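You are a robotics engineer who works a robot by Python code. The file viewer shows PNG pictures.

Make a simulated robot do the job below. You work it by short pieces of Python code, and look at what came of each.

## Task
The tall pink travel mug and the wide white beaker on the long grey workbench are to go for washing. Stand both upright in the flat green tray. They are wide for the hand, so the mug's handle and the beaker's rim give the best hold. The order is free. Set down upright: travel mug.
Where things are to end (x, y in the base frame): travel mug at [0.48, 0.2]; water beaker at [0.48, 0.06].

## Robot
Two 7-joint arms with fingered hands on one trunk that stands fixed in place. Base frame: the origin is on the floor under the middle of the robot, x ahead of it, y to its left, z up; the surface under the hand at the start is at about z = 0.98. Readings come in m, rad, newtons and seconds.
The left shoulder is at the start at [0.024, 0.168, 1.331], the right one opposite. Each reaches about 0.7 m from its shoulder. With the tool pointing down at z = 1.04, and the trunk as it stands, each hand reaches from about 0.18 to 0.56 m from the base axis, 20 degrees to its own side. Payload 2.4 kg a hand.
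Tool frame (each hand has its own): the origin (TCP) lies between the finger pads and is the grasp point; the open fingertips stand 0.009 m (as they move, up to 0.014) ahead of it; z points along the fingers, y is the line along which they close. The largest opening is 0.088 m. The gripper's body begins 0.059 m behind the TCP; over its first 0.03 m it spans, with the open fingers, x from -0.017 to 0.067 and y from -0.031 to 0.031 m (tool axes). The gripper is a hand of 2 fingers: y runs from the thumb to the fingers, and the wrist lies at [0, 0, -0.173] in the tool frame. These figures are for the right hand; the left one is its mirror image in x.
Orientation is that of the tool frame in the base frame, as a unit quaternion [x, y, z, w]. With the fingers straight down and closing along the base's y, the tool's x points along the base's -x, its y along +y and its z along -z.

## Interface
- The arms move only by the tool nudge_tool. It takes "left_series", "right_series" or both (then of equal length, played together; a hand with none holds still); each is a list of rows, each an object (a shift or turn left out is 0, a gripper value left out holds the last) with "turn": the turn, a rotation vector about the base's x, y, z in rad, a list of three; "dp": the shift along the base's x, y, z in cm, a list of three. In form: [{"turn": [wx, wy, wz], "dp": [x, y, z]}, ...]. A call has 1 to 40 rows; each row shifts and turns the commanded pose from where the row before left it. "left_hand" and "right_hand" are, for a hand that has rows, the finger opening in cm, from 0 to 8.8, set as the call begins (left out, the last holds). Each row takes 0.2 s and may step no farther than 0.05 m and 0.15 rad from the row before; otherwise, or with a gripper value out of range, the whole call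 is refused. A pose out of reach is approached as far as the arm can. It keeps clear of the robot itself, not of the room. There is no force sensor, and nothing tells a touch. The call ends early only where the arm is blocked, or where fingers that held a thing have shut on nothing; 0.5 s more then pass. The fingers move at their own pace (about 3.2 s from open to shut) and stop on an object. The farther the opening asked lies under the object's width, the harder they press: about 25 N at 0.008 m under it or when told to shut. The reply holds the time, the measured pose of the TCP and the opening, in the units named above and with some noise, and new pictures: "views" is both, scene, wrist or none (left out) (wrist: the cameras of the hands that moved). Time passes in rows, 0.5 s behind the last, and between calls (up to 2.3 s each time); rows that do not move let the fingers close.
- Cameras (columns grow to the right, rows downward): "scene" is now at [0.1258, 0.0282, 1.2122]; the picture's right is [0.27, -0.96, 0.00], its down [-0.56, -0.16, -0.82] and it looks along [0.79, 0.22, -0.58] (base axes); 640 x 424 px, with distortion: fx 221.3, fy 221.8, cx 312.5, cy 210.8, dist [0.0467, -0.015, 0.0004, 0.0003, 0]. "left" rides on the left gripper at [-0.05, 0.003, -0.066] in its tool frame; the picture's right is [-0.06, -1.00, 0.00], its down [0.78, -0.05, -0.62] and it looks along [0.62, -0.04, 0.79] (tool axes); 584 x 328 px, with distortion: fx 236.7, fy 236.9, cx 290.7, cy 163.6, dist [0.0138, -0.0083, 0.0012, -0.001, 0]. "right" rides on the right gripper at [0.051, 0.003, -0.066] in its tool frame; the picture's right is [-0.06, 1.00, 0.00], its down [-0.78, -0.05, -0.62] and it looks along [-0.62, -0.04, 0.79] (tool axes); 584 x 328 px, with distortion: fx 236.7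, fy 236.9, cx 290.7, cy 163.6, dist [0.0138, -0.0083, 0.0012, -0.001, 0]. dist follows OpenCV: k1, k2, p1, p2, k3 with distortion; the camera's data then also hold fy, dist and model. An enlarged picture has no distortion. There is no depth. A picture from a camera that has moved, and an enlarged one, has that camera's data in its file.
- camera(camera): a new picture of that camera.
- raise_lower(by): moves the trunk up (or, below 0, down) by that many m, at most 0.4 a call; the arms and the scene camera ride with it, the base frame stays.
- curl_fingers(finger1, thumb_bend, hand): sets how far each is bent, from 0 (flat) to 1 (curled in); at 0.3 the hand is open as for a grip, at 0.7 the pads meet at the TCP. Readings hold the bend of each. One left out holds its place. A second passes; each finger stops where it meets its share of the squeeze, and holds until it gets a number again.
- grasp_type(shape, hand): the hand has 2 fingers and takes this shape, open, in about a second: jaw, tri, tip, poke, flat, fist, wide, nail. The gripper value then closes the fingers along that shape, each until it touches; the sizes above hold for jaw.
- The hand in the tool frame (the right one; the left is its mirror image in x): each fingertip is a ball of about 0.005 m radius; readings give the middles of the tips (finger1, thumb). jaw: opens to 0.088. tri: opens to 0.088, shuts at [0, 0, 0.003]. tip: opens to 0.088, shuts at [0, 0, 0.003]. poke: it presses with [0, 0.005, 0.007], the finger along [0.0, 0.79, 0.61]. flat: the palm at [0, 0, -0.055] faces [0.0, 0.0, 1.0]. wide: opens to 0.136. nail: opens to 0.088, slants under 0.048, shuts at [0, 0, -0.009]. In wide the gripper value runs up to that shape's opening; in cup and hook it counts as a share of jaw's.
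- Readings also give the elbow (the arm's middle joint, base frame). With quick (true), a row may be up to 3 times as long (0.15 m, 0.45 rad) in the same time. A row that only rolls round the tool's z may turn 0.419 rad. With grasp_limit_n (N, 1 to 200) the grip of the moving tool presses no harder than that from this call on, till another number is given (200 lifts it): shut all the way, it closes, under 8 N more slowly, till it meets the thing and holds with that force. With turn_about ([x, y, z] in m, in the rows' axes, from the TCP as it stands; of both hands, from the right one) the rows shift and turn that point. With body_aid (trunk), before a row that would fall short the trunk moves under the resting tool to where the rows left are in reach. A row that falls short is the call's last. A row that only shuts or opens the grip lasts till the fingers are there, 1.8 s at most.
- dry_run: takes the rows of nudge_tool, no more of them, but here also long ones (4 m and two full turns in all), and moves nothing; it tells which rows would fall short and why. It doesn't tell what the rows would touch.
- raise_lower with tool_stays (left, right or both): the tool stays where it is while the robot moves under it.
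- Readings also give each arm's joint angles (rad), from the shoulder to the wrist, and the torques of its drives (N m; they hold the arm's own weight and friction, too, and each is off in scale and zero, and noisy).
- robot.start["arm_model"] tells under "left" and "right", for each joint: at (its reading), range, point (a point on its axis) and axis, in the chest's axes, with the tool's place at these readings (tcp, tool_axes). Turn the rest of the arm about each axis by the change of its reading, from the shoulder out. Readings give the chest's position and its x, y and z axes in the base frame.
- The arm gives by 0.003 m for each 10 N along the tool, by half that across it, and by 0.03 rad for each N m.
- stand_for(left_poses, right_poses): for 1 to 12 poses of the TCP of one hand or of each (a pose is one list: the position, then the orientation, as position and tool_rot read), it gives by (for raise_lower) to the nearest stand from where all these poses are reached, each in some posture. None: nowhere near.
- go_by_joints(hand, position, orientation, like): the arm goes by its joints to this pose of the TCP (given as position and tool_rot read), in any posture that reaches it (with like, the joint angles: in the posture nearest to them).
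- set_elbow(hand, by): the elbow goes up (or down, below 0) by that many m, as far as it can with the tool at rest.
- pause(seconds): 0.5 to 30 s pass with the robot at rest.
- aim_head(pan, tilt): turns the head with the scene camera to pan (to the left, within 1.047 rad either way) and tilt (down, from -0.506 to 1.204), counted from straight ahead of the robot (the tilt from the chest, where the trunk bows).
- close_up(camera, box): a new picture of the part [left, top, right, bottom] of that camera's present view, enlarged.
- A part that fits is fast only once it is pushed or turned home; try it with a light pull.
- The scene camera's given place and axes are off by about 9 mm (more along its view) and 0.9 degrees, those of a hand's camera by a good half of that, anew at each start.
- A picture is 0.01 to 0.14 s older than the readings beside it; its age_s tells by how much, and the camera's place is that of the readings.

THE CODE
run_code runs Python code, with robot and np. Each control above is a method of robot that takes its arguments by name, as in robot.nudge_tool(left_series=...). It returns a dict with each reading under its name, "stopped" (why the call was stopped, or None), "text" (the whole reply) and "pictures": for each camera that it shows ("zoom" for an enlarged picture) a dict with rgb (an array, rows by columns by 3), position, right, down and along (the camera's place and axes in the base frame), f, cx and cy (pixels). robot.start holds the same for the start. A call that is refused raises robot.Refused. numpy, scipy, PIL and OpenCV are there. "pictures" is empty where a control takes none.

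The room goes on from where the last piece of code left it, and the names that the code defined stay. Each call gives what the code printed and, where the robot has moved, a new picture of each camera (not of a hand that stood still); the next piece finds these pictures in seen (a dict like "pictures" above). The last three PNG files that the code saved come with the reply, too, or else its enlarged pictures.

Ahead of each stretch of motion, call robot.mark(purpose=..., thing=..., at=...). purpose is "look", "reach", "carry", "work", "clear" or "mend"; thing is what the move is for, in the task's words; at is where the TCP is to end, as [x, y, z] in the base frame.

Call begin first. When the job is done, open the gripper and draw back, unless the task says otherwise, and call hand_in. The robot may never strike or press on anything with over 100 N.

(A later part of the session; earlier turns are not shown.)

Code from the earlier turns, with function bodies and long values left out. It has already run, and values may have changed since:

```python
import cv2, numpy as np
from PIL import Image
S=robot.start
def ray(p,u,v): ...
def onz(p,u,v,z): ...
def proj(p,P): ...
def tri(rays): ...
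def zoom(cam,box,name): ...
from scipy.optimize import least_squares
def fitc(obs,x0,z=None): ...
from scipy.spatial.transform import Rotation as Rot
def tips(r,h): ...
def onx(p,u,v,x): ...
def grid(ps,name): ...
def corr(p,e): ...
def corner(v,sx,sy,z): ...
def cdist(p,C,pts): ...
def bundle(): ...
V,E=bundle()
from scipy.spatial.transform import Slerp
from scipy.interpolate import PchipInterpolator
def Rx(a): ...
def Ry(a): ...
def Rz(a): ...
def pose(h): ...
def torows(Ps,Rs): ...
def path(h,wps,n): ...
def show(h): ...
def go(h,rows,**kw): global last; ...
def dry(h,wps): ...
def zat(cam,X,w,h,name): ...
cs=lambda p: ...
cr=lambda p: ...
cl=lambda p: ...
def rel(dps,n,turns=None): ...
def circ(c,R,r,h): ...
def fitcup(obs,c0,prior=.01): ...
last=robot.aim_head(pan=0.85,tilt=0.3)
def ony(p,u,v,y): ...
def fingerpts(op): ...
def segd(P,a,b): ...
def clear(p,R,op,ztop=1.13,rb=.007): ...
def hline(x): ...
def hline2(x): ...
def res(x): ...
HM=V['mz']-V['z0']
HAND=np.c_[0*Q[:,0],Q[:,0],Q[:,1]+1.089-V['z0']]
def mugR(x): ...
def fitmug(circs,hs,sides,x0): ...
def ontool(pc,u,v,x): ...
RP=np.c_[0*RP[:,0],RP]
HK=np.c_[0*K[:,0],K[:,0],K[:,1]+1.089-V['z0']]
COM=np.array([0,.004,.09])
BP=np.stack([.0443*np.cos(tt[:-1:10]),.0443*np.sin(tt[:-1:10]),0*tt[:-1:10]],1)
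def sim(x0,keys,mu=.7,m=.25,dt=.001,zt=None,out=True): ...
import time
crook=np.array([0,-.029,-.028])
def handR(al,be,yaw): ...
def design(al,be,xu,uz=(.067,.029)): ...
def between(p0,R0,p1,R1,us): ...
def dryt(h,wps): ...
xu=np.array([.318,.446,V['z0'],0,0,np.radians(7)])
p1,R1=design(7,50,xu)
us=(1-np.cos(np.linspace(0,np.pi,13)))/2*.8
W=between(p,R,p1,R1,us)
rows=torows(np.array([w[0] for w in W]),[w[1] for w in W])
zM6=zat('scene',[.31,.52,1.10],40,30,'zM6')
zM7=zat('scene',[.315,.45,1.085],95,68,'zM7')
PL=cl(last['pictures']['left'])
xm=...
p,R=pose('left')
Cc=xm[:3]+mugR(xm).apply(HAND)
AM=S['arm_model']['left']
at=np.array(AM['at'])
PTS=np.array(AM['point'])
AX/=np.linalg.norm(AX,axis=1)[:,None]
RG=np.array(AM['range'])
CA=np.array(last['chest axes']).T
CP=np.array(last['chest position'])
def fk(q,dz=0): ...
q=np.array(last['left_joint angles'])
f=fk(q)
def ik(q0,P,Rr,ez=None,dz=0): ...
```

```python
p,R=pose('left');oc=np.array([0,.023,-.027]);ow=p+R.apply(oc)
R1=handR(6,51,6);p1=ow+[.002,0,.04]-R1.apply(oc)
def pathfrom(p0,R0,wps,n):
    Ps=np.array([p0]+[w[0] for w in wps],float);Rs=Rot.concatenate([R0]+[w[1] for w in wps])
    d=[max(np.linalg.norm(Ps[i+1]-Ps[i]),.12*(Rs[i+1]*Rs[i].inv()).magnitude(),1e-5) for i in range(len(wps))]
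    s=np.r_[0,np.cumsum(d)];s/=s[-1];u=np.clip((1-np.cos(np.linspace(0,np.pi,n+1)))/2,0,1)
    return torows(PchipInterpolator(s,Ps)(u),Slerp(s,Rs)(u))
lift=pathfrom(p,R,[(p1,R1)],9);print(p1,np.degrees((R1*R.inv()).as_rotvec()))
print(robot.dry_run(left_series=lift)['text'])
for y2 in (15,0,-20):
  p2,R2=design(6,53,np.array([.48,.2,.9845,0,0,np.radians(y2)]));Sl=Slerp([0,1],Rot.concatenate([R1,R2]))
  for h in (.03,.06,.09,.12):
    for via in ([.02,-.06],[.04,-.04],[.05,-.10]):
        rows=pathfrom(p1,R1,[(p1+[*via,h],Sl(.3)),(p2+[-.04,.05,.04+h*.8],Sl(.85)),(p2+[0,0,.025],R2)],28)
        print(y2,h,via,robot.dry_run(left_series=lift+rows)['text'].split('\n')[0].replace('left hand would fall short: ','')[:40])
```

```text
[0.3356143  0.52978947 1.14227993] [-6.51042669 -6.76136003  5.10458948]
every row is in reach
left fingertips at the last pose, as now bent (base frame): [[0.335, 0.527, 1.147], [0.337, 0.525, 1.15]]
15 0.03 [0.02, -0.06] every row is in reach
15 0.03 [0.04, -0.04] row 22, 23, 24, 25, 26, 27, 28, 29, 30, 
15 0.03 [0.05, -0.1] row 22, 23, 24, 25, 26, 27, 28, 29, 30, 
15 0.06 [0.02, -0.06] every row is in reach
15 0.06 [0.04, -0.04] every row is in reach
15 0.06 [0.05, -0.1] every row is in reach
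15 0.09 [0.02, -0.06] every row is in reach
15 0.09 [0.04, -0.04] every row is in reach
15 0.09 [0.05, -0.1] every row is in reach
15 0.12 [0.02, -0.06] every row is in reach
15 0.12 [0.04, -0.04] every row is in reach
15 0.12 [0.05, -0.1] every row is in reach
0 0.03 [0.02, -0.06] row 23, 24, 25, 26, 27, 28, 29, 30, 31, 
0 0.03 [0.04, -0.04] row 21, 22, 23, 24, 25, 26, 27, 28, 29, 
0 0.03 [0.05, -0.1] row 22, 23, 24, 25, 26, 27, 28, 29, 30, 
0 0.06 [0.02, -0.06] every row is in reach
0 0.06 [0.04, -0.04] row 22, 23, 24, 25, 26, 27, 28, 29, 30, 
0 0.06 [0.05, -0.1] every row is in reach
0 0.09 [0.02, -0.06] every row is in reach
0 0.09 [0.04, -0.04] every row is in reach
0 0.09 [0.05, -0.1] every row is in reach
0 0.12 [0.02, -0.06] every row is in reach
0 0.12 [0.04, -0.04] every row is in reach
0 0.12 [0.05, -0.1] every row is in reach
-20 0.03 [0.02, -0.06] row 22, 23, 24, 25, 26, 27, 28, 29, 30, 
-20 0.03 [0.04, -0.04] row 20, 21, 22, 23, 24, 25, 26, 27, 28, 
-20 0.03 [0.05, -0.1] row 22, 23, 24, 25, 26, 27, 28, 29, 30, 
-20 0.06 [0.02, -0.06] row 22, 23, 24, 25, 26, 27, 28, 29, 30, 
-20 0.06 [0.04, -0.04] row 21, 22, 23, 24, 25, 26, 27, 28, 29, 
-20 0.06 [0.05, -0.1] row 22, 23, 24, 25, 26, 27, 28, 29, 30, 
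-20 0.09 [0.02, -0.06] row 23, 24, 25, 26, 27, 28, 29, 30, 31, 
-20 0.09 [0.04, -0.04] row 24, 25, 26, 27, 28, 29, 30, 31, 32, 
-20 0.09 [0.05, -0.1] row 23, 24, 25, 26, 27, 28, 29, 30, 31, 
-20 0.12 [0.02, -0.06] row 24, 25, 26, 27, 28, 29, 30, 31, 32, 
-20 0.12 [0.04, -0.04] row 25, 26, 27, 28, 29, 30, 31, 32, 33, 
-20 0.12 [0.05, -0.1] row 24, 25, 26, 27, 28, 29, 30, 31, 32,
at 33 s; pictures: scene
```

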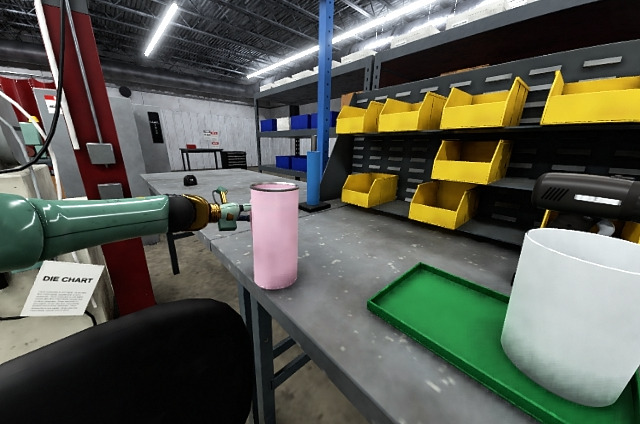

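```python
p1=ow+[.003,-.002,.032]-R1.apply(oc)
W=between(p,R,p1,R1,(.25,.5,1))
for mu in (.3,.5,1.):
    print(mu);sim(xm,[(p,R,0),(p,R,.2)]+[(a,b,.6) for a,b in W]+[(p1,R1,1)],mu)
lift=pathfrom(p,R,[(p1,R1)],9);print(robot.dry_run(left_series=lift)['text'])
```

```text
0.3
  base [0.31  0.446 0.981] axis deg [ 0. -0.] yaw 3.7 low -0.0001 body -0.009
  base [0.306 0.451 0.986] axis deg [ 1.8 -2.1] yaw 4.1 low 0.003 body -0.01
  base [0.308 0.448 0.997] axis deg [ 1.2 -0.7] yaw 4.7 low 0.0145 body -0.01
  base [0.312 0.442 1.018] axis deg [0.3 2.1] yaw 4.8 low 0.0351 body -0.011
  base [0.312 0.442 1.018] axis deg [0.3 2. ] yaw 4.7 low 0.0352 body -0.011
0.5
  base [0.31  0.445 0.981] axis deg [0. 0.] yaw 3.2 low -0.0001 body -0.011
  base [0.304 0.452 0.986] axis deg [ 1.6 -2.8] yaw 1.8 low 0.0023 body -0.011
  base [0.304 0.449 0.996] axis deg [ 1.6 -1.4] yaw 1.4 low 0.0137 body -0.011
  base [0.308 0.443 1.018] axis deg [0.5 1.4] yaw 1.8 low 0.0352 body -0.012
  base [0.308 0.443 1.018] axis deg [0.5 1.4] yaw 2.0 low 0.0353 body -0.012
1.0
  base [0.308 0.445 0.982] axis deg [-0.7  0.5] yaw 4.9 low -0.0002 body -0.009
  base [0.304 0.45  0.987] axis deg [ 1.2 -1.4] yaw 5.1 low 0.0044 body -0.01
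  base [0.306 0.447 0.997] axis deg [0.6 0.1] yaw 5.5 low 0.0158 body -0.01
  base [0.31  0.44  1.019] axis deg [-0.5  3.2] yaw 5.5 low 0.0352 body -0.011
  base [0.309 0.44  1.019] axis deg [-0.4  3. ] yaw 5.3 low 0.0352 body -0.011
every row is in reach
left fingertips at the last pose, as now bent (base frame): [[0.336, 0.526, 1.139], [0.338, 0.523, 1.142]]
at 33 s; pictures: scene
```

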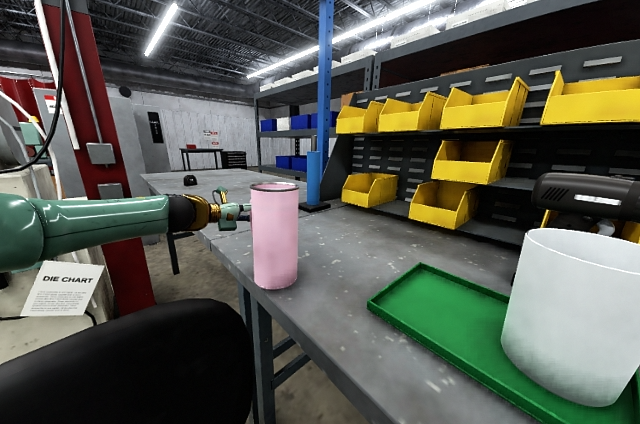

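```python
R1=handR(6,48,6);p1=ow+[.005,-.002,.033]-R1.apply(oc)
robot.mark(purpose="carry",thing="travel mug",at=[.49,.285,1.10])
go('left',pathfrom(p,R,[(p1,R1)],9),views='both');print(p1)
zM6=zat('scene',[.31,.52,1.135],40,30,'zM6')
zM7=zat('scene',[.315,.45,1.11],95,72,'zM7')
```

```text
stopped None t 35.3
position [0.339, 0.5267, 1.1367]
tool_rot [-0.31, 0.662, -0.269, 0.627]
gripper_width 0.0036
bend [0.77, 0.66]
fingertips [[0.0001, -0.0039, -0.0014], [-0.0004, -0.0076, 0.002]]
joint angles [2.648, 2.316, -2.496, 1.445, -0.623, 0.49, -2.342]
joint torques [0.61, -6.87, 3.07, 2.15, 0.17, -0.09, 0.02]
elbow [-0.0402, 0.3786, 1.1771]
[0.33869998 0.52697429 1.13438555]
at 35 s; pictures: scene, left, zM6.png, zM7.png
```

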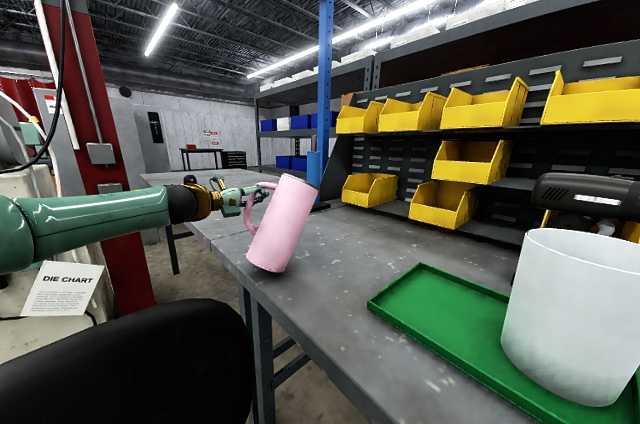

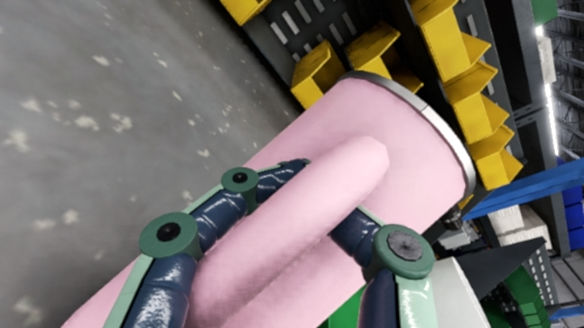

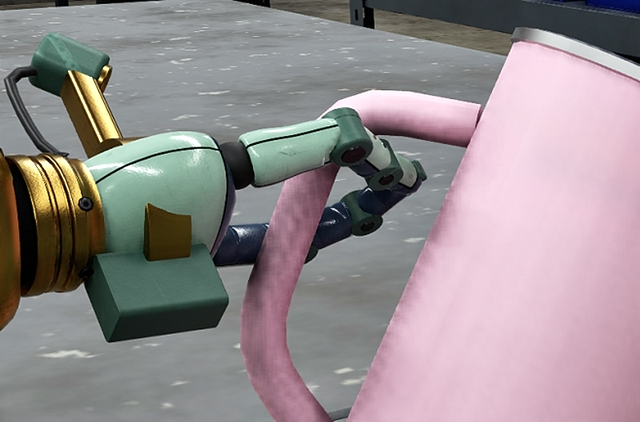

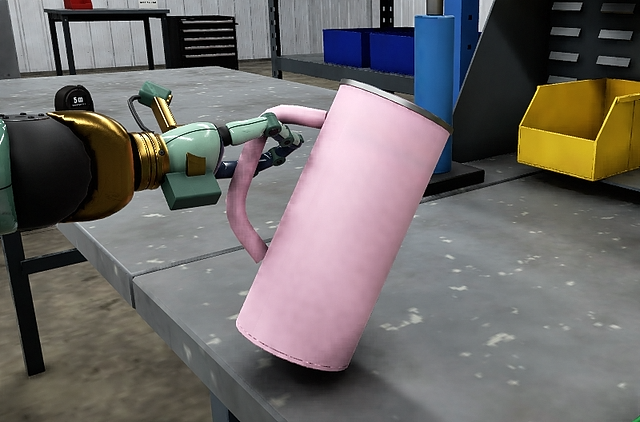

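```python
zM6=zat('scene',[.32,.52,1.135],45,33,'zM6')
zM7=zat('scene',[.325,.47,1.10],95,72,'zM7')
pl=robot.camera(camera='left')['pictures']['left'];Image.fromarray(pl['rgb']).save('l.png')
```

```text
at 35 s; pictures: zM6.png, zM7.png, l.png
```

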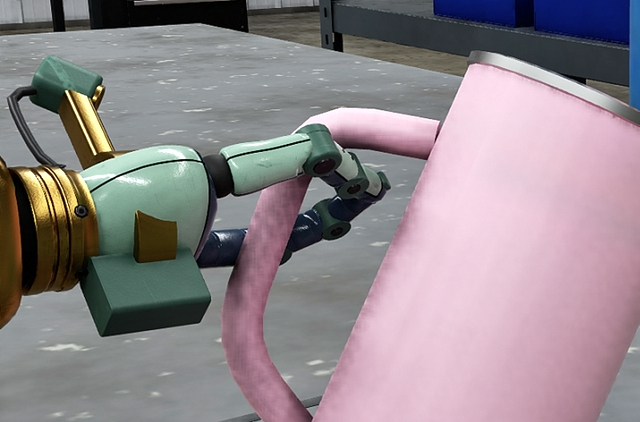

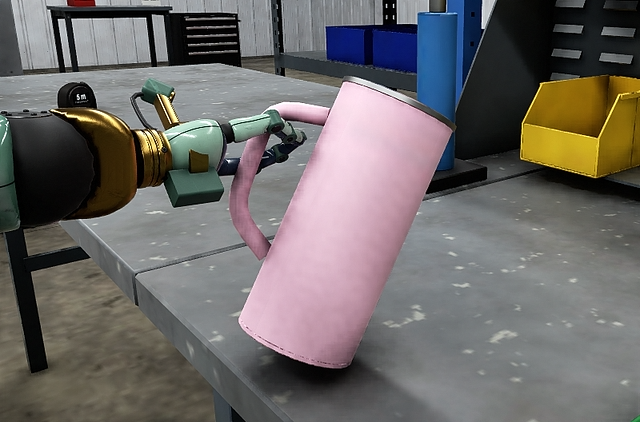

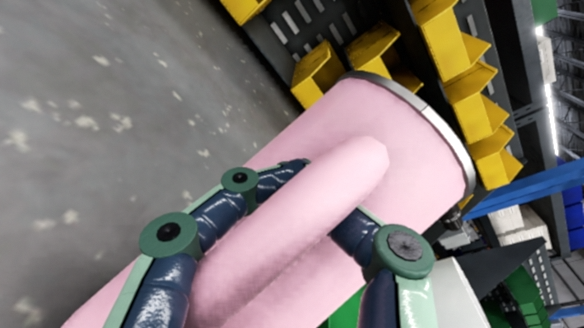

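```python
PL=cl(pl)
xm=fitmug([(cs(zM7),[(344,77),(365,78),(395,89),(425,103),(450,119),(457,127)],.046,HM),
 (cs(zM7),[(239,324),(250,338),(280,355),(310,365),(335,369),(351,365)],.0443,0),
 (PL,[(355,71),(385,78),(425,104),(455,135),(473,168),(474,190)],.046,HM)],
 [(cs(zM6),[(438,121),(400,114),(345,107),(315,115),(260,195),(232,270),(222,310),(225,360),(245,398),(305,410),(275,368),(263,325),(280,260),(305,190),(385,152),(425,159)]),
  (PL,[(345,143),(300,172),(250,213),(205,252),(380,180),(330,232),(280,274),(225,320)])],
 [(cs(zM7),[(335,100),(290,205),(245,308),(448,142),(405,240),(360,345)]),(PL,[(310,105),(250,160),(70,318)])],np.array([.32,.48,1.0,.1,.45,.9]))
p,R=pose('left');Cc=xm[:3]+mugR(xm).apply(HAND)
print(R.inv().apply(Cc[::20]-p).round(3))
print('crooks in mug',mugR(xm).inv().apply(p+R.apply([crook,[0,.023,-.027]])-xm[:3]).round(4)-[0,0,1.089-V['z0']])
B=circ(xm[:3],mugR(xm),.0443,0);print('low',B[B[:,2].argmin()].round(3),'com',(xm[:3]+mugR(xm).apply(COM)).round(3),'crook',(p+R.apply(crook)).round(3))
for mu in (.1,.3,.6,1.):
    print(mu);sim(xm,[(p,R,0),(p,R,.6),(p+[0,0,.03],R,1),(p+[0,0,.08],R,1),(p+[0,0,.08],R,1)],mu)
```

```text
base [0.3072 0.4801 1.002 ] tilt,yaw [ 2.3 29.2 49.3] lowest 0.9804 rms 1.07
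[[ 0.007 -0.034  0.017]
 [-0.002 -0.03   0.007]
 [-0.01  -0.026 -0.002]
 [-0.012 -0.022 -0.008]
 [-0.014 -0.018 -0.013]
 [-0.013 -0.013 -0.018]
 [-0.011 -0.008 -0.022]
 [-0.004  0.001 -0.028]
 [ 0.003  0.01  -0.033]
 [ 0.011  0.02  -0.039]
 [ 0.018  0.029 -0.044]
 [ 0.024  0.033 -0.045]
 [ 0.029  0.036 -0.046]
 [ 0.035  0.038 -0.044]
 [ 0.042  0.04  -0.042]
 [ 0.053  0.039 -0.034]]
crooks in mug [[-0.0221      0.0755      0.03205205]
 [ 0.0138      0.0843     -0.00444795]]
low [0.346 0.477 0.98 ] com [0.348 0.479 1.082] crook [0.313 0.507 1.16 ]
0.1
  base [0.265 0.439 1.024] axis deg [23.2 63.1] yaw -203.7 low -0.0005 body -0.019
  base [0.297 0.47  1.019] axis deg [ 7.7 55. ] yaw -188.7 low 0.0014 body -0.018
  base [0.301 0.471 1.065] axis deg [ 5.4 53. ] yaw -186.8 low 0.0485 body -0.016
  base [0.301 0.471 1.065] axis deg [ 5.3 52.9] yaw -186.8 low 0.0485 body -0.016
0.3
  base [0.334 0.449 1.018] axis deg [23.9 48.1] yaw -259.3 low -0.0007 body -0.019
  base [0.329 0.473 1.019] axis deg [-15.7  51.4] yaw -160.1 low 0.0012 body -0.019
  base [0.326 0.47  1.07 ] axis deg [-13.1  53.5] yaw -163.2 low 0.0518 body -0.019
  base [0.326 0.47  1.07 ] axis deg [-13.2  53.6] yaw -163.1 low 0.0519 body -0.019
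0.6
  base [0.328 0.455 1.015] axis deg [31.3 35.8] yaw 88.4 low -0.0007 body -0.019
  base [0.346 0.472 1.019] axis deg [-20.4  48.2] yaw -159.3 low 0.0016 body -0.014
  base [0.335 0.471 1.067] axis deg [-14.5  50.3] yaw -164.5 low 0.0499 body -0.014
  base [0.332 0.472 1.066] axis deg [-12.7  50.7] yaw -166.5 low 0.0495 body -0.014
1.0
  base [0.322 0.46  1.013] axis deg [35.5 26.6] yaw 78.3 low -0.0008 body -0.018
  base [0.324 0.454 1.034] axis deg [ 0.4 62.6] yaw -185.5 low 0.0135 body -0.015
  base [0.321 0.455 1.084] axis deg [ 2.1 62.1] yaw -186.8 low 0.0632 body -0.015
  base [0.319 0.455 1.083] axis deg [ 3.2 61.9] yaw -187.8 low 0.0631 body -0.015
at 35 s; pictures: none, as the robot has not moved
```

```python
p,R=pose('left');rc=np.array([0,-.003,-.024])
def between2(p0,R0,p1,R1,us,pt,arch=0):
    Sl=Slerp([0,1],Rot.concatenate([R0,R1]));c0=p0+R0.apply(pt);c1=p1+R1.apply(pt)
    return [(c0+(c1-c0)*u+[0,0,arch*4*u*(1-u)]-Sl(u).apply(pt),Sl(u)) for u in us]
print(p+R.apply(rc))
for xy,yaw,(al,be,hy) in [((.303,.48),45,(45,15,-10)),((.308,.475),35,(45,20,-10)),((.312,.47),25,(40,20,0)),((.308,.475),35,(30,30,0))]:
    xu=np.array([*xy,V['z0'],0,0,np.radians(yaw)]);R1=handR(al,be,hy)
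    p1=xu[:3]+mugR(xu).apply([0,.080,.03+1.089-V['z0']])-R1.apply(rc)
    W=between2(p,R,p1,R1,(.2,.4,.6,.8,1),rc,.002)
    print('==',xy,yaw,p1.round(3),dryt('left',W))
    for mu in (.2,.8):
        print(mu);sim(xm,[(p,R,0)]+[(a,b,.1 if i==0 else .5) for i,(a,b) in enumerate(W)]+[(p1,R1,.5)],mu)
```

```text
[0.31528913 0.52392879 1.14058783]
== (0.303, 0.48) 45 [0.263 0.532 1.102] every row is in reach
0.2
  base [0.306 0.474 1.001] axis deg [28.1  5. ] yaw 51.3 low -0.0009 body -0.007
  base [0.31  0.467 1.002] axis deg [23.1 17.5] yaw 64.7 low -0.0008 body -0.002
  base [0.322 0.461 1.008] axis deg [15.3 35.3] yaw 85.2 low -0.0007 body -0.01
  base [0.324 0.452 1.02 ] axis deg [ 2.  62.7] yaw -252.2 low -0.0009 body -0.016
  base [0.239 0.432 1.024] axis deg [27.7 58.4] yaw 81.9 low -0.0005 body -0.008
  base [0.161 0.467 1.025] axis deg [53.4 36.3] yaw -250.1 low -0.0006 body -0.019
0.8
  base [0.307 0.476 1.001] axis deg [27.3  4. ] yaw 52.8 low -0.0008 body -0.006
  base [0.305 0.477 0.997] axis deg [20.7  6. ] yaw 53.6 low -0.0007 body 0.0
  base [0.303 0.479 0.99 ] axis deg [11.6  1.8] yaw 52.1 low -0.0006 body 0.0
  base [0.304 0.484 0.983] axis deg [ 1.1 -1.9] yaw 44.5 low -0.0003 body 0.0
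  base [0.303 0.484 0.981] axis deg [-0.  0.] yaw 45.6 low -0.0001 body -0.006
  base [0.303 0.484 0.981] axis deg [-0.  0.] yaw 45.6 low -0.0001 body -0.006
== (0.308, 0.475) 35 [0.278 0.535 1.102] every row is in reach
0.2
  base [0.306 0.474 1.002] axis deg [28.7  4.7] yaw 50.4 low -0.0009 body -0.007
  base [0.315 0.464 1.008] axis deg [28.4 23.2] yaw 70.1 low -0.0008 body -0.011
  base [0.313 0.442 1.023] axis deg [-0.4 76.6] yaw -236.6 low -0.0008 body -0.017
  base [0.253 0.442 1.024] axis deg [17.6 70.1] yaw -241.0 low -0.0005 body -0.016
  base [0.224 0.447 1.025] axis deg [29.5 59.5] yaw -267.6 low -0.0006 body -0.014
  base [0.21  0.452 1.025] axis deg [34.2 55.2] yaw -259.2 low -0.0003 body -0.016
0.8
  base [0.307 0.477 1.001] axis deg [28.2  3.5] yaw 51.7 low -0.0008 body -0.006
  base [0.307 0.476 1.   ] axis deg [25.4  8.1] yaw 54.7 low -0.0007 body -0.003
  base [0.304 0.477 0.996] axis deg [18.9  7. ] yaw 53.5 low -0.0007 body 0.0
  base [0.303 0.484 0.986] axis deg [ 6.  -1.8] yaw 44.2 low -0.0004 body 0.0
  base [0.305 0.486 0.982] axis deg [-0.3 -1.3] yaw 41.3 low -0.0003 body 0.001
  base [0.304 0.486 0.982] axis deg [-0.1 -1.1] yaw 41.7 low -0.0003 body 0.001
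== (0.312, 0.47) 25 [0.297 0.54  1.103] every row is in reach
0.2
  base [0.306 0.474 1.002] axis deg [29.4  4.5] yaw 50.5 low -0.001 body -0.007
  base [0.32  0.459 1.013] axis deg [31.8 30.4] yaw 77.3 low -0.0007 body -0.017
  base [0.303 0.439 1.024] axis deg [-2.5 79.3] yaw -196.1 low -0.0004 body -0.02
  base [0.287 0.441 1.024] axis deg [ 7.  78.2] yaw -235.8 low -0.0006 body -0.017
  base [0.26  0.444 1.024] axis deg [17.6 70.9] yaw -253.6 low -0.0006 body -0.014
  base [0.25  0.446 1.025] axis deg [19.9 69. ] yaw -244.0 low -0.0003 body -0.015
0.8
  base [0.307 0.477 1.002] axis deg [29.   3.3] yaw 51.4 low -0.0008 body -0.007
  base [0.31  0.473 1.004] axis deg [29. 13.] yaw 59.2 low -0.0007 body -0.005
  base [0.32  0.466 1.01 ] axis deg [25.2 30.6] yaw 76.2 low -0.0008 body -0.008
  base [0.35  0.468 1.022] axis deg [-4.7 67.2] yaw -242.5 low -0.0003 body -0.016
  base [0.341 0.468 1.021] axis deg [ 0.9 65.2] yaw -251.3 low -0.0007 body -0.014
  base [0.34  0.467 1.021] axis deg [ 1.1 65.1] yaw -251.5 low -0.0007 body -0.014
== (0.308, 0.475) 35 [0.283 0.537 1.107] every row is in reach
0.2
  base [0.306 0.473 1.002] axis deg [28.8  5. ] yaw 52.2 low -0.001 body -0.008
  base [0.318 0.46  1.01 ] axis deg [29.9 26.4] yaw 74.7 low -0.0008 body -0.017
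  base [0.324 0.443 1.024] axis deg [-15.2  71.7] yaw -204.5 low -0.0007 body -0.019
  base [0.301 0.441 1.024] axis deg [-4.8 80.2] yaw -233.5 low -0.0004 body -0.019
  base [0.274 0.439 1.025] axis deg [ 4.5 82.1] yaw -251.1 low -0.0004 body -0.017
  base [0.261 0.438 1.025] axis deg [ 6.6 81.4] yaw -244.1 low -0.0005 body -0.018
0.8
  base [0.307 0.476 1.001] axis deg [28.2  3.8] yaw 52.9 low -0.0008 body -0.008
  base [0.308 0.474 1.001] axis deg [25.9 10.1] yaw 57.2 low -0.0007 body -0.005
  base [0.305 0.475 0.997] axis deg [19.6  9.8] yaw 56.4 low -0.0007 body 0.0
  base [0.302 0.48  0.988] axis deg [8.9 1.5] yaw 49.5 low -0.0005 body -0.0
  base [0.304 0.487 0.982] axis deg [ 0.4 -1.3] yaw 39.5 low -0.0003 body 0.001
  base [0.304 0.487 0.982] axis deg [ 0.4 -1.3] yaw 39.5 low -0.0003 body 0.001
at 35 s; pictures: scene
```

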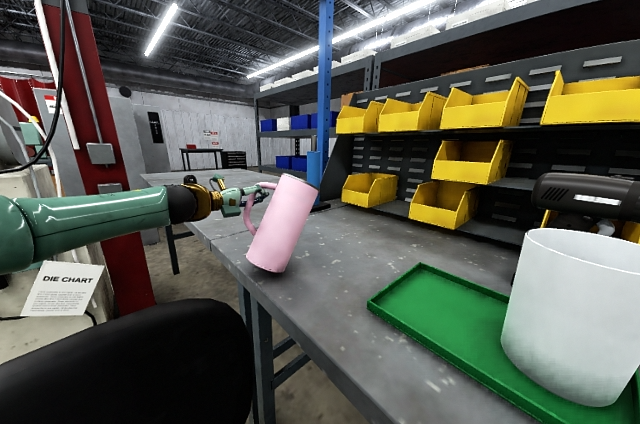

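```python
a=last['pictures']['left'];b=robot.camera(camera='left');print(b['text'][:80]);b=b['pictures']['left'];print(a['age_s'],b['age_s'])
def pink(im): im=im.astype(int);return (im[...,0]-im[...,1]>20)&(im[...,2]>im[...,1])
print('mask change',(pink(a['rgb'])^pink(b['rgb'])).sum(),pink(a['rgb']).sum())
def sim(x0,keys,mu=.7,mut=.7,m=.25,dt=.0005,zt=None,out=True,cz=.09,RR=.0065,k=5000.):
    zt=V['z0'] if zt is None else zt;COM=np.array([0,.004,cz])
    Rm_=mugR(x0).as_matrix();c=x0[:3]+Rm_@COM;v=np.zeros(3);w=np.zeros(3);Ii=1/(m*np.array([.0045,.0045,.0025]))
    A=HK[:-1];B=HK[1:]-A;BB=(B*B).sum(1);n=len(RP);br=np.zeros((2*n+len(BP),3));MU=np.r_[[mu]*2*n,[mut]*len(BP)];worst=0;st=0
    for (p0,R0,_),(p1,R1,T) in zip(keys[:-1],keys[1:]):
        N=int(T/dt);u=np.linspace(0,1,N+1);Ms=Slerp([0,1],Rot.concatenate([R0,R1]))(u).as_matrix()
        Ws=np.einsum('tij,nj->tni',Ms,RP)+(p0+np.outer(u,p1-p0))[:,None]
        for i in range(N):
            st+=1
            W=Ws[i];Wv=(Ws[i+1]-W)/dt;L=(W-c)@Rm_+COM
            D=L[:,None]-A;s=np.clip((D*B).sum(2)/BB,0,1);D=D-s[...,None]*B;dn=np.sqrt((D*D).sum(2));j=dn.argmin(1);ar=np.arange(n)
            d1=dn[ar,j];n1=-D[ar,j]/d1[:,None];rr=np.hypot(L[:,0],L[:,1]);n2=-L/rr[:,None];n2[:,2]=0
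            Bw=(BP-COM)@Rm_.T+c
            pen=np.concatenate([RR+.0066-d1,RR+.0445-rr,zt-Bw[:,2]]);nn=np.concatenate([n1@Rm_.T,n2@Rm_.T,0*Bw+[0,0,1.]])
            X=np.concatenate([W+nn[:n]*RR,W+nn[n:2*n]*RR,Bw]);Vo=np.concatenate([Wv,Wv,0*Bw]);a=pen>0;br[~a]=0
            F=np.array([0,0,-9.81*m])-.3*v;Tq=-.003*w
            if a.any():
                r_=X[a]-c;Wx=np.array([[0,-w[2],w[1]],[w[2],0,-w[0]],[-w[1],w[0],0]]);vr=v+r_@Wx.T-Vo[a];na=nn[a];vn=(vr*na).sum(1);fn=np.maximum(np.minimum(k*pen[a],2+st*dt*30)-3*vn,0)
                b=br[a]+vr*dt;b-=na*(b*na).sum(1)[:,None];bn=np.sqrt((b*b).sum(1))+1e-12;b*=np.minimum(1,MU[a]*fn/k/bn)[:,None];br[a]=b
                f=na*fn[:,None]-k*b;F+=f.sum(0);G_=r_.T@f;Tq+=[G_[1,2]-G_[2,1],G_[2,0]-G_[0,2],G_[0,1]-G_[1,0]]
            v+=F/m*dt;w+=Rm_@(Ii*(Rm_.T@Tq))*dt;c+=v*dt;Rm_=cv2.Rodrigues(w*dt)[0]@Rm_;worst=max(worst,1-Rm_[2,2])
        base=c-Rm_@COM
        txt=f"{base.round(3)} ax {np.degrees(np.arcsin(Rm_[:2,2])).round(0)} yaw {(np.degrees(np.arctan2(Rm_[1,1],Rm_[0,1]))+90)%360-180:.0f}"
        if out: print('  ',txt)
    return txt,np.degrees(np.arccos(1-worst))
xprev=np.array([.3136,.4492,.9829,0,np.radians(1.5),np.radians(4)]);pp=np.array([.3338,.5257,1.0971]);Rp=Rot.from_quat([-0.274,0.719,-0.258,0.584])
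t0=time.time()
for rr_ in (.0065,.005,.004):
    for mu in (.1,.25,.5,1.):
        print(rr_,mu,sim(xprev,[(pp,Rp,0),(p,R,1.5),(p,R,.5)],mu,RR=rr_,out=False))
print(time.time()-t0)
```

```text
taken
0.043 0.043
mask change 183 38608
0.0065 0.1 ('[0.377 0.474 1.024] ax [-55.  31.] yaw -95', np.float64(76.3226598618763))
0.0065 0.25 ('[0.307 0.443 1.018] ax [-1.  1.] yaw -1', np.float64(3.6232495440710353))
0.0065 0.5 ('[0.312 0.442 1.019] ax [-0.  1.] yaw 2', np.float64(3.1371301179718016))
0.0065 1.0 ('[0.306 0.444 1.019] ax [1. 0.] yaw -1', np.float64(4.1828559335552775))
0.005 0.1 ('[0.38  0.458 1.024] ax [-40.  48.] yaw -150', np.float64(77.77641563182506))
0.005 0.25 ('[0.311 0.45  1.014] ax [ 0. -2.] yaw 4', np.float64(3.9732061030917203))
0.005 0.5 ('[0.317 0.448 1.015] ax [-1. -1.] yaw 6', np.float64(3.3511078990425958))
0.005 1.0 ('[0.312 0.454 1.013] ax [ 0. -4.] yaw 2', np.float64(6.734091791598856))
0.004 0.1 ('[0.349 0.453 1.024] ax [-12.  70.] yaw 148', np.float64(75.1398407131717))
0.004 0.25 ('[0.313 0.455 1.011] ax [ 0. -4.] yaw 6', np.float64(5.889809447771274))
0.004 0.5 ('[0.317 0.45  1.013] ax [-1. -1.] yaw 6', np.float64(3.9680451455193384))
0.004 1.0 ('[0.309 0.445 1.016] ax [1. 1.] yaw -0', np.float64(3.7413834496266962))
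9.31199049949646
at 35 s; pictures: none, as the robot has not moved
```

```python
def sim(x0,keys,mu=.7,mut=.7,m=.25,dt=.0005,zt=None,out=False,cz=.09,RR=.0058,k=5000.,tau=1e9):
    zt=V['z0'] if zt is None else zt;COM=np.array([0,.004,cz])
    Rm_=mugR(x0).as_matrix();c=x0[:3]+Rm_@COM;v=np.zeros(3);w=np.zeros(3);Ii=1/(m*np.array([.0045,.0045,.0025]))
    A=HK[:-1];B=HK[1:]-A;BB=(B*B).sum(1);n=len(RP);br=np.zeros((2*n+len(BP),3));MU=np.r_[[mu]*2*n,[mut]*len(BP)];worst=0;st=0
    for (p0,R0,_),(p1,R1,T) in zip(keys[:-1],keys[1:]):
        N=int(T/dt);u=np.linspace(0,1,N+1);Ms=Slerp([0,1],Rot.concatenate([R0,R1]))(u).as_matrix()
        Ws=np.einsum('tij,nj->tni',Ms,RP)+(p0+np.outer(u,p1-p0))[:,None]
        for i in range(N):
            st+=1;br[:2*n]*=1-dt/tau
            W=Ws[i];Wv=(Ws[i+1]-W)/dt;L=(W-c)@Rm_+COM
            D=L[:,None]-A;s=np.clip((D*B).sum(2)/BB,0,1);D=D-s[...,None]*B;dn=np.sqrt((D*D).sum(2));j=dn.argmin(1);ar=np.arange(n)
            d1=dn[ar,j];n1=-D[ar,j]/d1[:,None];rr=np.hypot(L[:,0],L[:,1]);n2=-L/rr[:,None];n2[:,2]=0
            Bw=(BP-COM)@Rm_.T+c
            pen=np.concatenate([RR+.0066-d1,RR+.0445-rr,zt-Bw[:,2]]);nn=np.concatenate([n1@Rm_.T,n2@Rm_.T,0*Bw+[0,0,1.]])
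            X=np.concatenate([W+nn[:n]*RR,W+nn[n:2*n]*RR,Bw]);Vo=np.concatenate([Wv,Wv,0*Bw]);a=pen>0;br[~a]=0
            F=np.array([0,0,-9.81*m])-.3*v;Tq=-.003*w
            if a.any():
                r_=X[a]-c;Wx=np.array([[0,-w[2],w[1]],[w[2],0,-w[0]],[-w[1],w[0],0]]);vr=v+r_@Wx.T-Vo[a];na=nn[a];vn=(vr*na).sum(1);fn=np.maximum(np.minimum(k*pen[a],2+st*dt*30)-3*vn,0)
                b=br[a]+vr*dt;b-=na*(b*na).sum(1)[:,None];bn=np.sqrt((b*b).sum(1))+1e-12;b*=np.minimum(1,MU[a]*fn/k/bn)[:,None];br[a]=b
                f=na*fn[:,None]-k*b;F+=f.sum(0);G_=r_.T@f;Tq+=[G_[1,2]-G_[2,1],G_[2,0]-G_[0,2],G_[0,1]-G_[1,0]]
            v+=F/m*dt;w+=Rm_@(Ii*(Rm_.T@Tq))*dt;c+=v*dt;Rm_=cv2.Rodrigues(w*dt)[0]@Rm_;worst=max(worst,1-Rm_[2,2])
        base=c-Rm_@COM
        txt=f"{base.round(3)} ax {np.degrees(np.arcsin(Rm_[:2,2])).round(0)} yaw {(np.degrees(np.arctan2(Rm_[1,1],Rm_[0,1]))+90)%360-180:.0f}"
        if out: print('  ',txt)
    return txt+f" worst {np.degrees(np.arccos(1-worst)):.0f}"
for tau in (.005,.02,.06):
    for rr_ in (.0065,.005):
        print(tau,rr_);sim(xprev,[(pp,Rp,0),(p,R,1.5),(p,R,.5),(p,R,1)],1.,RR=rr_,tau=tau,out=True)
print('hold now')
for mu,tau in [(.3,1e9),(.6,1e9),(1,1e9),(1,.02),(1,.06)]:
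    for cz in (.075,.095): print(mu,tau,cz,sim(xm,[(p,R,0),(p,R,1)],mu,tau=tau,cz=cz))
```

```text
0.005 0.0065
   [0.315 0.476 1.001] ax [27.  2.] yaw 52
   [0.321 0.468 1.008] ax [34. 14.] yaw 64
   [0.383 0.473 1.024] ax [-48.  38.] yaw -135
0.005 0.005
   [0.321 0.487 1.001] ax [21. -8.] yaw 45
   [0.321 0.484 1.002] ax [29.  6.] yaw 63
   [0.321 0.484 1.003] ax [29.  5.] yaw 63
0.02 0.0065
   [0.322 0.453 1.016] ax [ 2. -4.] yaw 12
   [0.321 0.456 1.015] ax [ 3. -5.] yaw 14
   [0.33  0.469 1.01 ] ax [10. -7.] yaw 30
0.02 0.005
   [0.318 0.458 1.012] ax [ 1. -6.] yaw 9
   [0.319 0.461 1.011] ax [ 2. -7.] yaw 9
   [0.318 0.467 1.01 ] ax [  3. -11.] yaw 11
0.06 0.0065
   [0.313 0.447 1.017] ax [ 1. -1.] yaw 4
   [0.313 0.448 1.017] ax [ 1. -2.] yaw 4
   [0.315 0.45  1.016] ax [ 1. -3.] yaw 6
0.06 0.005
   [0.311 0.455 1.013] ax [ 1. -5.] yaw 3
   [0.315 0.456 1.012] ax [ 0. -5.] yaw 5
   [0.314 0.458 1.012] ax [ 1. -6.] yaw 4
hold now
0.3 1000000000.0 0.075 [0.354 0.455 1.021] ax [ 2. 66.] yaw 130 worst 66
0.3 1000000000.0 0.095 [0.376 0.471 1.024] ax [-54.  32.] yaw -93 worst 76
0.6 1000000000.0 0.075 [0.308 0.474 1.002] ax [28.  5.] yaw 56 worst 32
0.6 1000000000.0 0.095 [0.377 0.469 1.024] ax [-52.  35.] yaw -102 worst 76
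1 1000000000.0 0.075 [0.357 0.455 1.021] ax [ 0. 64.] yaw 135 worst 64
1 1000000000.0 0.095 [0.377 0.467 1.024] ax [-51.  36.] yaw -102 worst 76
1 0.02 0.075 [0.33  0.458 1.016] ax [29. 39.] yaw 90 worst 53
1 0.02 0.095 [0.378 0.467 1.024] ax [-51.  35.] yaw -100 worst 76
1 0.06 0.075 [0.352 0.455 1.02 ] ax [ 7. 62.] yaw 124 worst 63
1 0.06 0.095 [0.377 0.466 1.024] ax [-51.  36.] yaw -98 worst 76
at 35 s; pictures: none, as the robot has not moved
```

```python
VAR=[dict(mu=1,tau=.005,RR=.005,cz=.09),dict(mu=1,tau=.005,RR=.0062,cz=.09),dict(mu=1,tau=.005,RR=.0055,cz=.075),dict(mu=1,tau=.005,RR=.0055,cz=.098),dict(mu=.2,RR=.005,cz=.085),dict(mu=.7,RR=.005,cz=.085)]
cw=p+R.apply(crook);print(cw)
def cand(ang,dist,dz,R1,arch,n):
    c1=cw+[dist*np.cos(np.radians(ang)),dist*np.sin(np.radians(ang)),dz]
    return between2(p,R,c1-R1.apply(crook),R1,(1-np.cos(np.linspace(0,np.pi,n+1)))/2,crook,arch)
def test(W,vs=VAR):
    for v in vs: print('    ',sim(xm,[(a,b,.2) for a,b in W]+[(*W[-1],.4)],**v))
t0=time.time()
for args in [(180,.06,-.03,R,.01,7),(150,.06,-.03,R,.01,7),(120,.05,-.03,R,.01,7),(180,.06,-.03,handR(30,35,6),.01,7),(150,.06,-.03,handR(30,35,6),.01,7)]:
    W=cand(*args);print(args[:3],dryt('left',W[1:]));test(W)
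print(time.time()-t0)
```

```text
[0.31320204 0.50655986 1.1602338 ]
(180, 0.06, -0.03) every row is in reach
     [0.357 0.481 1.025] ax [-52.  38.] yaw 141 worst 90
     [0.355 0.475 1.025] ax [-47.  43.] yaw 139 worst 89
     [0.303 0.478 0.982] ax [ 1. -0.] yaw 54 worst 30
     [0.355 0.476 1.025] ax [-50.  40.] yaw 139 worst 90
     [0.352 0.492 1.025] ax [-55.  35.] yaw 145 worst 90
     [0.359 0.493 1.025] ax [-56.  34.] yaw 148 worst 89
(150, 0.06, -0.03) every row is in reach
     [0.36  0.486 1.025] ax [-43.  47.] yaw 128 worst 91
     [0.355 0.479 1.025] ax [-37.  53.] yaw 127 worst 90
     [0.298 0.492 0.983] ax [ 2. -1.] yaw 35 worst 30
     [0.355 0.48  1.025] ax [-40.  50.] yaw 125 worst 91
     [0.353 0.496 1.025] ax [-50.  40.] yaw 128 worst 92
     [0.364 0.49  1.025] ax [-44.  46.] yaw 132 worst 91
(120, 0.05, -0.03) every row is in reach
     [0.369 0.485 1.025] ax [-40.  50.] yaw 76 worst 92
     [0.363 0.48  1.025] ax [-35.  55.] yaw 103 worst 92
     [0.299 0.499 0.984] ax [ 3. -2.] yaw 25 worst 30
     [0.364 0.48  1.025] ax [-37.  53.] yaw 80 worst 92
     [0.361 0.492 1.025] ax [-39.  51.] yaw 79 worst 93
     [0.373 0.488 1.025] ax [-42.  47.] yaw 75 worst 92
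(180, 0.06, -0.03) every row is in reach
     [0.346 0.466 1.024] ax [-21.  64.] yaw 125 worst 77
     [0.343 0.46  1.024] ax [-18.  66.] yaw 123 worst 75
     [0.303 0.484 0.984] ax [ 2. -3.] yaw 46 worst 30
     [0.344 0.464 1.024] ax [-20.  65.] yaw 124 worst 76
     [0.347 0.472 1.024] ax [-22.  63.] yaw 127 worst 77
     [0.35  0.473 1.024] ax [-23.  62.] yaw 128 worst 77
(150, 0.06, -0.03) every row is in reach
     [0.348 0.473 1.024] ax [-15.  71.] yaw 118 worst 78
     [0.339 0.468 1.024] ax [-11.  74.] yaw 114 worst 78
     [0.301 0.494 0.981] ax [-0.  0.] yaw 33 worst 30
     [0.342 0.47  1.024] ax [-13.  73.] yaw 115 worst 79
     [0.348 0.477 1.024] ax [-16.  70.] yaw 119 worst 79
     [0.35  0.475 1.024] ax [-16.  70.] yaw 119 worst 78
21.44270086288452
at 35 s; pictures: scene
```

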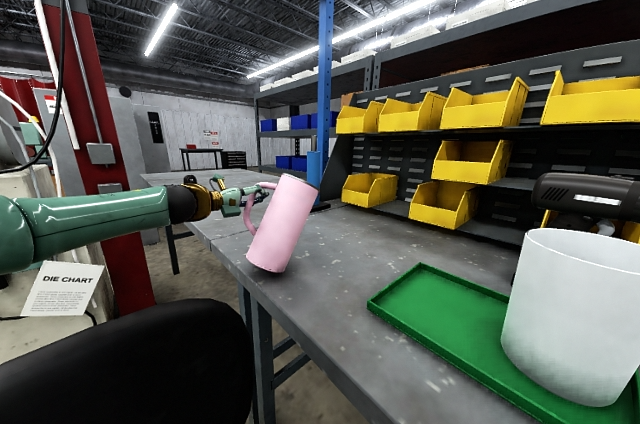

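```python
RPb=RP[::1].astype(np.float32)
def bsim(X0,W0,paths,Ms,par,T,dt=.001,k=2500.,m=.25):
    # X0 (N,6); paths (N,K,3); Ms (N,K,3,3) at 0.1 s; par dict of arrays
    f=np.float32;N=len(X0);Rm_=np.array([mugR(x).as_matrix() for x in X0]);COM=np.c_[np.zeros(N),np.full(N,.004),par['cz']]
    c=X0[:,:3]+np.einsum('nij,nj->ni',Rm_,COM);w=W0.copy();v=np.zeros((N,3));Ii=1/(m*np.array([.0045,.0045,.0025]))
    A=HK[:5,1:].astype(f);B=(HK[1:6,1:]-HK[:5,1:]).astype(f);B[4]*=1.3;BB=(B*B).sum(1);n=len(RP)
    WK=(np.einsum('nkij,pj->nkpi',Ms,RP)+paths[:,:,None]);br=np.zeros((N,2*n+1,3));worst=np.zeros(N);RR=par['RR'][:,None]
    for st in range(int(T/dt)):
        t=st*dt/.1;i=min(int(t),WK.shape[1]-2);dW=WK[:,i+1]-WK[:,i];W=WK[:,i]+dW*min(t-i,1)
        L=(W-c[:,None])@Rm_+COM[:,None]
        Dy=L[...,1,None].astype(f)-A[:,0];Dz=L[...,2,None].astype(f)-A[:,1];s=np.clip((Dy*B[:,0]+Dz*B[:,1])/BB,0,1);Dy-=s*B[:,0];Dz-=s*B[:,1];d2=Dy*Dy+Dz*Dz
        d1=np.sqrt(d2.min(2)+L[...,0]**2);rr=np.hypot(L[...,0],L[...,1])
        ax=Rm_[:,:,2];base=c-np.einsum('nij,nj->ni',Rm_,COM);dn=ax*ax[:,2:3]-[0,0,1];low=base+.0443*dn/np.sqrt((dn*dn).sum(1)+.0004)[:,None]
        pen=np.concatenate([RR+.0066-d1,RR+.0445-rr,(V['z0']-low[:,2])[:,None]],1);a=pen>0;I,J=np.nonzero(a);Jp=J%n
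        nl=L[I,Jp].copy();j=d2[I,Jp].argmin(1);h=J<n;nl[h,1]=Dy[I,Jp,j][h];nl[h,2]=Dz[I,Jp,j][h];nl[~h,2]=0;nl/=-np.linalg.norm(nl,axis=1)[:,None]
        na=np.einsum('nij,nj->ni',Rm_[I],nl);X=W[I,Jp]+na*RR[I];Vo=dW[I,Jp]/.1*(t-i<1);tb=J==2*n;na[tb]=[0,0,1];X[tb]=low[I[tb]];Vo[tb]=0
        r_=X-c[I];vr=v[I]+np.cross(w[I],r_)-Vo;vn=(vr*na).sum(1);fn=np.maximum(np.minimum(k*pen[a],2.5+st*dt*30)-3*vn,0)
        b=br[I,J]*np.where(tb,1,1-dt/par['tau'][I])[:,None]+vr*dt;b-=na*(b*na).sum(1)[:,None];b*=np.minimum(1,np.where(tb,.7,par['mu'][I])*fn/k/(np.linalg.norm(b,axis=1)+1e-12))[:,None]
        br[:]=0;br[I,J]=b;ff=na*fn[:,None]-k*b;F=np.array([0,0,-9.81*m])-.3*v;Tq=-.003*w;np.add.at(F,I,ff);np.add.at(Tq,I,np.cross(r_,ff))
        v+=F/m*dt;w+=np.einsum('nij,nj->ni',Rm_,Ii*np.einsum('nji,nj->ni',Rm_,Tq))*dt;c+=v*dt;Rm_=Rot.from_rotvec(w*dt).as_matrix()@Rm_;worst=np.maximum(worst,1-Rm_[:,2,2])
    return base,Rm_,np.degrees(np.arccos(1-worst))
rng=np.random.default_rng(0);N=240
par=dict(cz=rng.uniform(.065,.098,N),RR=rng.uniform(.0045,.007,N),tau=np.exp(rng.uniform(np.log(.006),np.log(.03),N)),mu=np.ones(N))
dryf=np.arange(N)%3==0;par['tau'][dryf]=1e9;par['mu'][dryf]=rng.uniform(.08,.3,dryf.sum())
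u=(1-np.cos(np.linspace(0,np.pi,19)))/2;Pk=pp+np.outer(u,p-pp);Mk=Slerp([0,1],Rot.concatenate([Rp,R]))(u).as_matrix()
t0=time.time()
X0=xm+rng.normal(size=(N,6))*[.0015,.0015,.0003,.02,.01,.03]
b,M,wo=bsim(X0,np.zeros((N,3)),np.tile(p,(N,2,1)),np.tile(R.as_matrix(),(N,2,1,1)),par,1.)
rest=(wo<34)&(M[:,2,2]<np.cos(np.radians(24)))
print(time.time()-t0,rest.sum(),np.sort(par['cz'][rest]).round(3),(wo>45).sum())
```

```text
3.3973472118377686 40 [0.065 0.065 0.065 0.066 0.066 0.066 0.067 0.067 0.067 0.067 0.067 0.067
 0.068 0.068 0.068 0.069 0.069 0.069 0.069 0.069 0.07  0.07  0.07  0.07
 0.071 0.071 0.071 0.071 0.072 0.072 0.073 0.073 0.074 0.075 0.075 0.075
 0.076 0.078 0.08  0.083] 199
at 35 s; pictures: none, as the robot has not moved
```

```python
from scipy.interpolate import CubicSpline
NV=12;rng=np.random.default_rng(1)
pv=dict(cz=np.linspace(.068,.088,NV),RR=rng.uniform(.0048,.0066,NV),tau=np.exp(rng.uniform(np.log(.008),np.log(.03),NV)),mu=np.ones(NV))
pv['tau'][1::4]=1e9;pv['mu'][1::4]=.25
Xv=xm+rng.normal(size=(NV,6))*[.001,.001,.0002,.015,.008,.03]
TK=np.array([0,.6,1.0,1.6])
def traj(z,ts):
    Z=PchipInterpolator(np.r_[-.1,TK,1.7],np.vstack([np.zeros((2,6)),z.reshape(3,6),z[-6:]]))(np.clip(ts,0,1.6))
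    Rs=Rot.from_rotvec(Z[:,3:])*R;return cw+Z[:,:3]-Rs.apply(crook),Rs
def evalz(Zs,pv=pv,Xv=Xv,delay=.3):
    nv=len(Xv);tr=[traj(z,np.arange(0,2.01,.1)-delay) for z in Zs]
    b,M,wo=bsim(np.tile(Xv,(len(Zs),1)),np.zeros((nv*len(Zs),3)),np.repeat([t[0] for t in tr],nv,0),np.repeat([t[1].as_matrix() for t in tr],nv,0),{k:np.tile(v,len(Zs)) for k,v in pv.items()},2.1)
    tilt=np.degrees(np.arccos(np.clip(M[:,2,2],-1,1)))
    return b.reshape(-1,nv,3),tilt.reshape(-1,nv),wo.reshape(-1,nv)
Zs=[];labs=[]
for ang in (100,125,150,180):
  for f1,dz1 in [(.45,0),(.45,-.008),(.7,-.008),(.7,-.018)]:
    for rot in ([0,0,0],[0,.25,0],[0,0,-.25]):
        d=.06*np.array([np.cos(np.radians(ang)),np.sin(np.radians(ang))]);rot=np.array(rot)
        Zs.append(np.r_[d*f1,dz1,rot*.5,d*.9,-.022,rot*.85,d,-.033,rot]);labs.append((ang,f1,dz1,rot.tolist()))
t0=time.time();b,tilt,wo=evalz(Zs);print(time.time()-t0)
for l,t_,b_ in zip(labs,tilt,b): print(l,t_.round(0).astype(int),b_[0].round(3))
```

```text
17.6495521068573
(100, 0.45, 0, [0, 0, 0]) [ 8 93  6 93 93 93 93 93 93 94 93 93] [0.298 0.519 0.986]
(100, 0.45, 0, [0.0, 0.25, 0.0]) [ 7 91  5 92 92 92 92 92 92 93 92 92] [0.29  0.511 0.985]
(100, 0.45, 0, [0.0, 0.0, -0.25]) [ 7 92  4 93 93 93 93 93 93 94 93 93] [0.3   0.52  0.985]
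(100, 0.45, -0.008, [0, 0, 0]) [ 4 93  3 93 93 92 93 93 93 94 93 93] [0.295 0.51  0.983]
(100, 0.45, -0.008, [0.0, 0.25, 0.0]) [ 5 91  3 92 92  5 92 92 92 93 92 92] [0.293 0.51  0.984]
(100, 0.45, -0.008, [0.0, 0.0, -0.25]) [ 3 92  3 92 93 93 93 93 93 94 93 93] [0.298 0.512 0.982]
(100, 0.7, -0.008, [0, 0, 0]) [ 5 93  4 93 93 93 93 93 93 94 93 93] [0.296 0.513 0.984]
(100, 0.7, -0.008, [0.0, 0.25, 0.0]) [ 5 91  4 92 92 91 92 92 92 93 92 92] [0.291 0.51  0.985]
(100, 0.7, -0.008, [0.0, 0.0, -0.25]) [ 4 92  4 92 93 93 93 93 93 94 93 93] [0.298 0.514 0.983]
(100, 0.7, -0.018, [0, 0, 0]) [ 4 93  3 93 93  2 93 93 93 94 93 93] [0.297 0.51  0.983]
(100, 0.7, -0.018, [0.0, 0.25, 0.0]) [ 5 91  3 91 92  5 92 92 92 93 92 92] [0.294 0.509 0.984]
(100, 0.7, -0.018, [0.0, 0.0, -0.25]) [ 3 92  3 92 93  4 93 93 93 94 93 93] [0.299 0.513 0.983]
(125, 0.45, 0, [0, 0, 0]) [ 5 92  2 93 92 93 93 93 92 94 93 92] [0.294 0.509 0.983]
(125, 0.45, 0, [0.0, 0.25, 0.0]) [ 4 89  3 90 89 88 91 91 91 92 91 91] [0.29  0.505 0.983]
(125, 0.45, 0, [0.0, 0.0, -0.25]) [ 3 91  2 91 92 91 92 92 92 93 92 92] [0.296 0.51  0.983]
(125, 0.45, -0.008, [0, 0, 0]) [ 3 92  2 92 93  3 93 93 93 94 93 93] [0.292 0.502 0.982]
(125, 0.45, -0.008, [0.0, 0.25, 0.0]) [ 4 89  3 90 91  4 91 91 91 92 91 92] [0.29  0.499 0.983]
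(125, 0.45, -0.008, [0.0, 0.0, -0.25]) [ 2 91  1 91 93  2 92 93 92 93 92 93] [0.297 0.503 0.982]
(125, 0.7, -0.008, [0, 0, 0]) [ 3 92  2 92 93  4 93 93 92 94 93 92] [0.293 0.505 0.983]
(125, 0.7, -0.008, [0.0, 0.25, 0.0]) [ 3 89  2 90 89  4 91 90 90 92 91 91] [0.289 0.501 0.983]
(125, 0.7, -0.008, [0.0, 0.0, -0.25]) [ 2 91  2 91 92  2 92 92 92 93 92 92] [0.295 0.506 0.982]
(125, 0.7, -0.018, [0, 0, 0]) [ 3 92  2 92 93  3 93 93 93 94 93 93] [0.294 0.502 0.982]
(125, 0.7, -0.018, [0.0, 0.25, 0.0]) [ 4 89  2 90 91  4 91 91 91 92 91 91] [0.293 0.499 0.983]
(125, 0.7, -0.018, [0.0, 0.0, -0.25]) [ 2 91  1 91 92  2 92 93 92 93 92 93] [0.297 0.503 0.982]
(150, 0.45, 0, [0, 0, 0]) [ 2 91  2 91 92  2 92 92 92 93 92 92] [0.293 0.497 0.982]
(150, 0.45, 0, [0.0, 0.25, 0.0]) [ 2 86  1 88 88  2 89 89 89 91 90 90] [0.292 0.494 0.982]
(150, 0.45, 0, [0.0, 0.0, -0.25]) [ 2 89  1 90 90  1 90 91 91 92 91 91] [0.296 0.498 0.981]
(150, 0.45, -0.008, [0, 0, 0]) [ 2 91  1 91 93  2 92 93 92 93 92 93] [0.295 0.49  0.982]
(150, 0.45, -0.008, [0.0, 0.25, 0.0]) [ 2 86  1 88 89  2 89 90 90 91 89 90] [0.294 0.489 0.982]
(150, 0.45, -0.008, [0.0, 0.0, -0.25]) [ 1 89  0 90 91  1 90 91 91 92 91 91] [0.298 0.491 0.981]
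(150, 0.7, -0.008, [0, 0, 0]) [ 2 91  1 91 92  2 92 92 92 93 92 92] [0.294 0.492 0.982]
(150, 0.7, -0.008, [0.0, 0.25, 0.0]) [ 2 86  1 88 88  2 89 89 89 91 89 89] [0.291 0.489 0.982]
(150, 0.7, -0.008, [0.0, 0.0, -0.25]) [ 1 89  1 90 90  1 90 91 90 92 90 90] [0.296 0.493 0.981]
(150, 0.7, -0.018, [0, 0, 0]) [ 2 90  1 91 92  2 92 92 92 93 92 93] [0.296 0.491 0.982]
(150, 0.7, -0.018, [0.0, 0.25, 0.0]) [ 2 86  1 88 89  2 88 89 89 91 89 90] [0.296 0.489 0.982]
(150, 0.7, -0.018, [0.0, 0.0, -0.25]) [ 1 89  0 90 91  1 90 91 91 92 91 91] [0.298 0.491 0.981]
(180, 0.45, 0, [0, 0, 0]) [ 3 89  1 89 90  1 90 91 91 92 91 91] [0.297 0.481 0.982]
(180, 0.45, 0, [0.0, 0.25, 0.0]) [ 1 83  0 85 86  1 86 86 87 89 87 87] [0.298 0.477 0.981]
(180, 0.45, 0, [0.0, 0.0, -0.25]) [ 7 87  5 87 88  5 88 89 89 90 89 90] [0.299 0.484 0.986]
(180, 0.45, -0.008, [0, 0, 0]) [ 1 89  1 90 91  1 90 91 91 92 91 91] [0.299 0.477 0.981]
(180, 0.45, -0.008, [0.0, 0.25, 0.0]) [ 1 83  0 85 86  1 86 87 87 89 86 87] [0.299 0.477 0.981]
(180, 0.45, -0.008, [0.0, 0.0, -0.25]) [ 6 87  5 87 89  5 88 89 89 91 89 89] [0.3   0.481 0.985]
(180, 0.7, -0.008, [0, 0, 0]) [ 1 88  1 89 90  1 90 90 91 92 90 91] [0.298 0.477 0.981]
(180, 0.7, -0.008, [0.0, 0.25, 0.0]) [ 1 83  0 84 85  1 85 86 86 88 86 87] [0.298 0.477 0.981]
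(180, 0.7, -0.008, [0.0, 0.0, -0.25]) [ 6 86  5 87 88  5 88 88 89 90 88 89] [0.3   0.481 0.985]
(180, 0.7, -0.018, [0, 0, 0]) [ 1 88  1 89 90  1 90 91 91 92 90 91] [0.299 0.477 0.981]
(180, 0.7, -0.018, [0.0, 0.25, 0.0]) [ 1 83  0 84 85  1 85 86 86 88 86 88] [0.299 0.477 0.981]
(180, 0.7, -0.018, [0.0, 0.0, -0.25]) [ 6 86  5 87 88  5 88 89 89 90 88 89] [0.3   0.481 0.985]
at 35 s; pictures: none, as the robot has not moved
```

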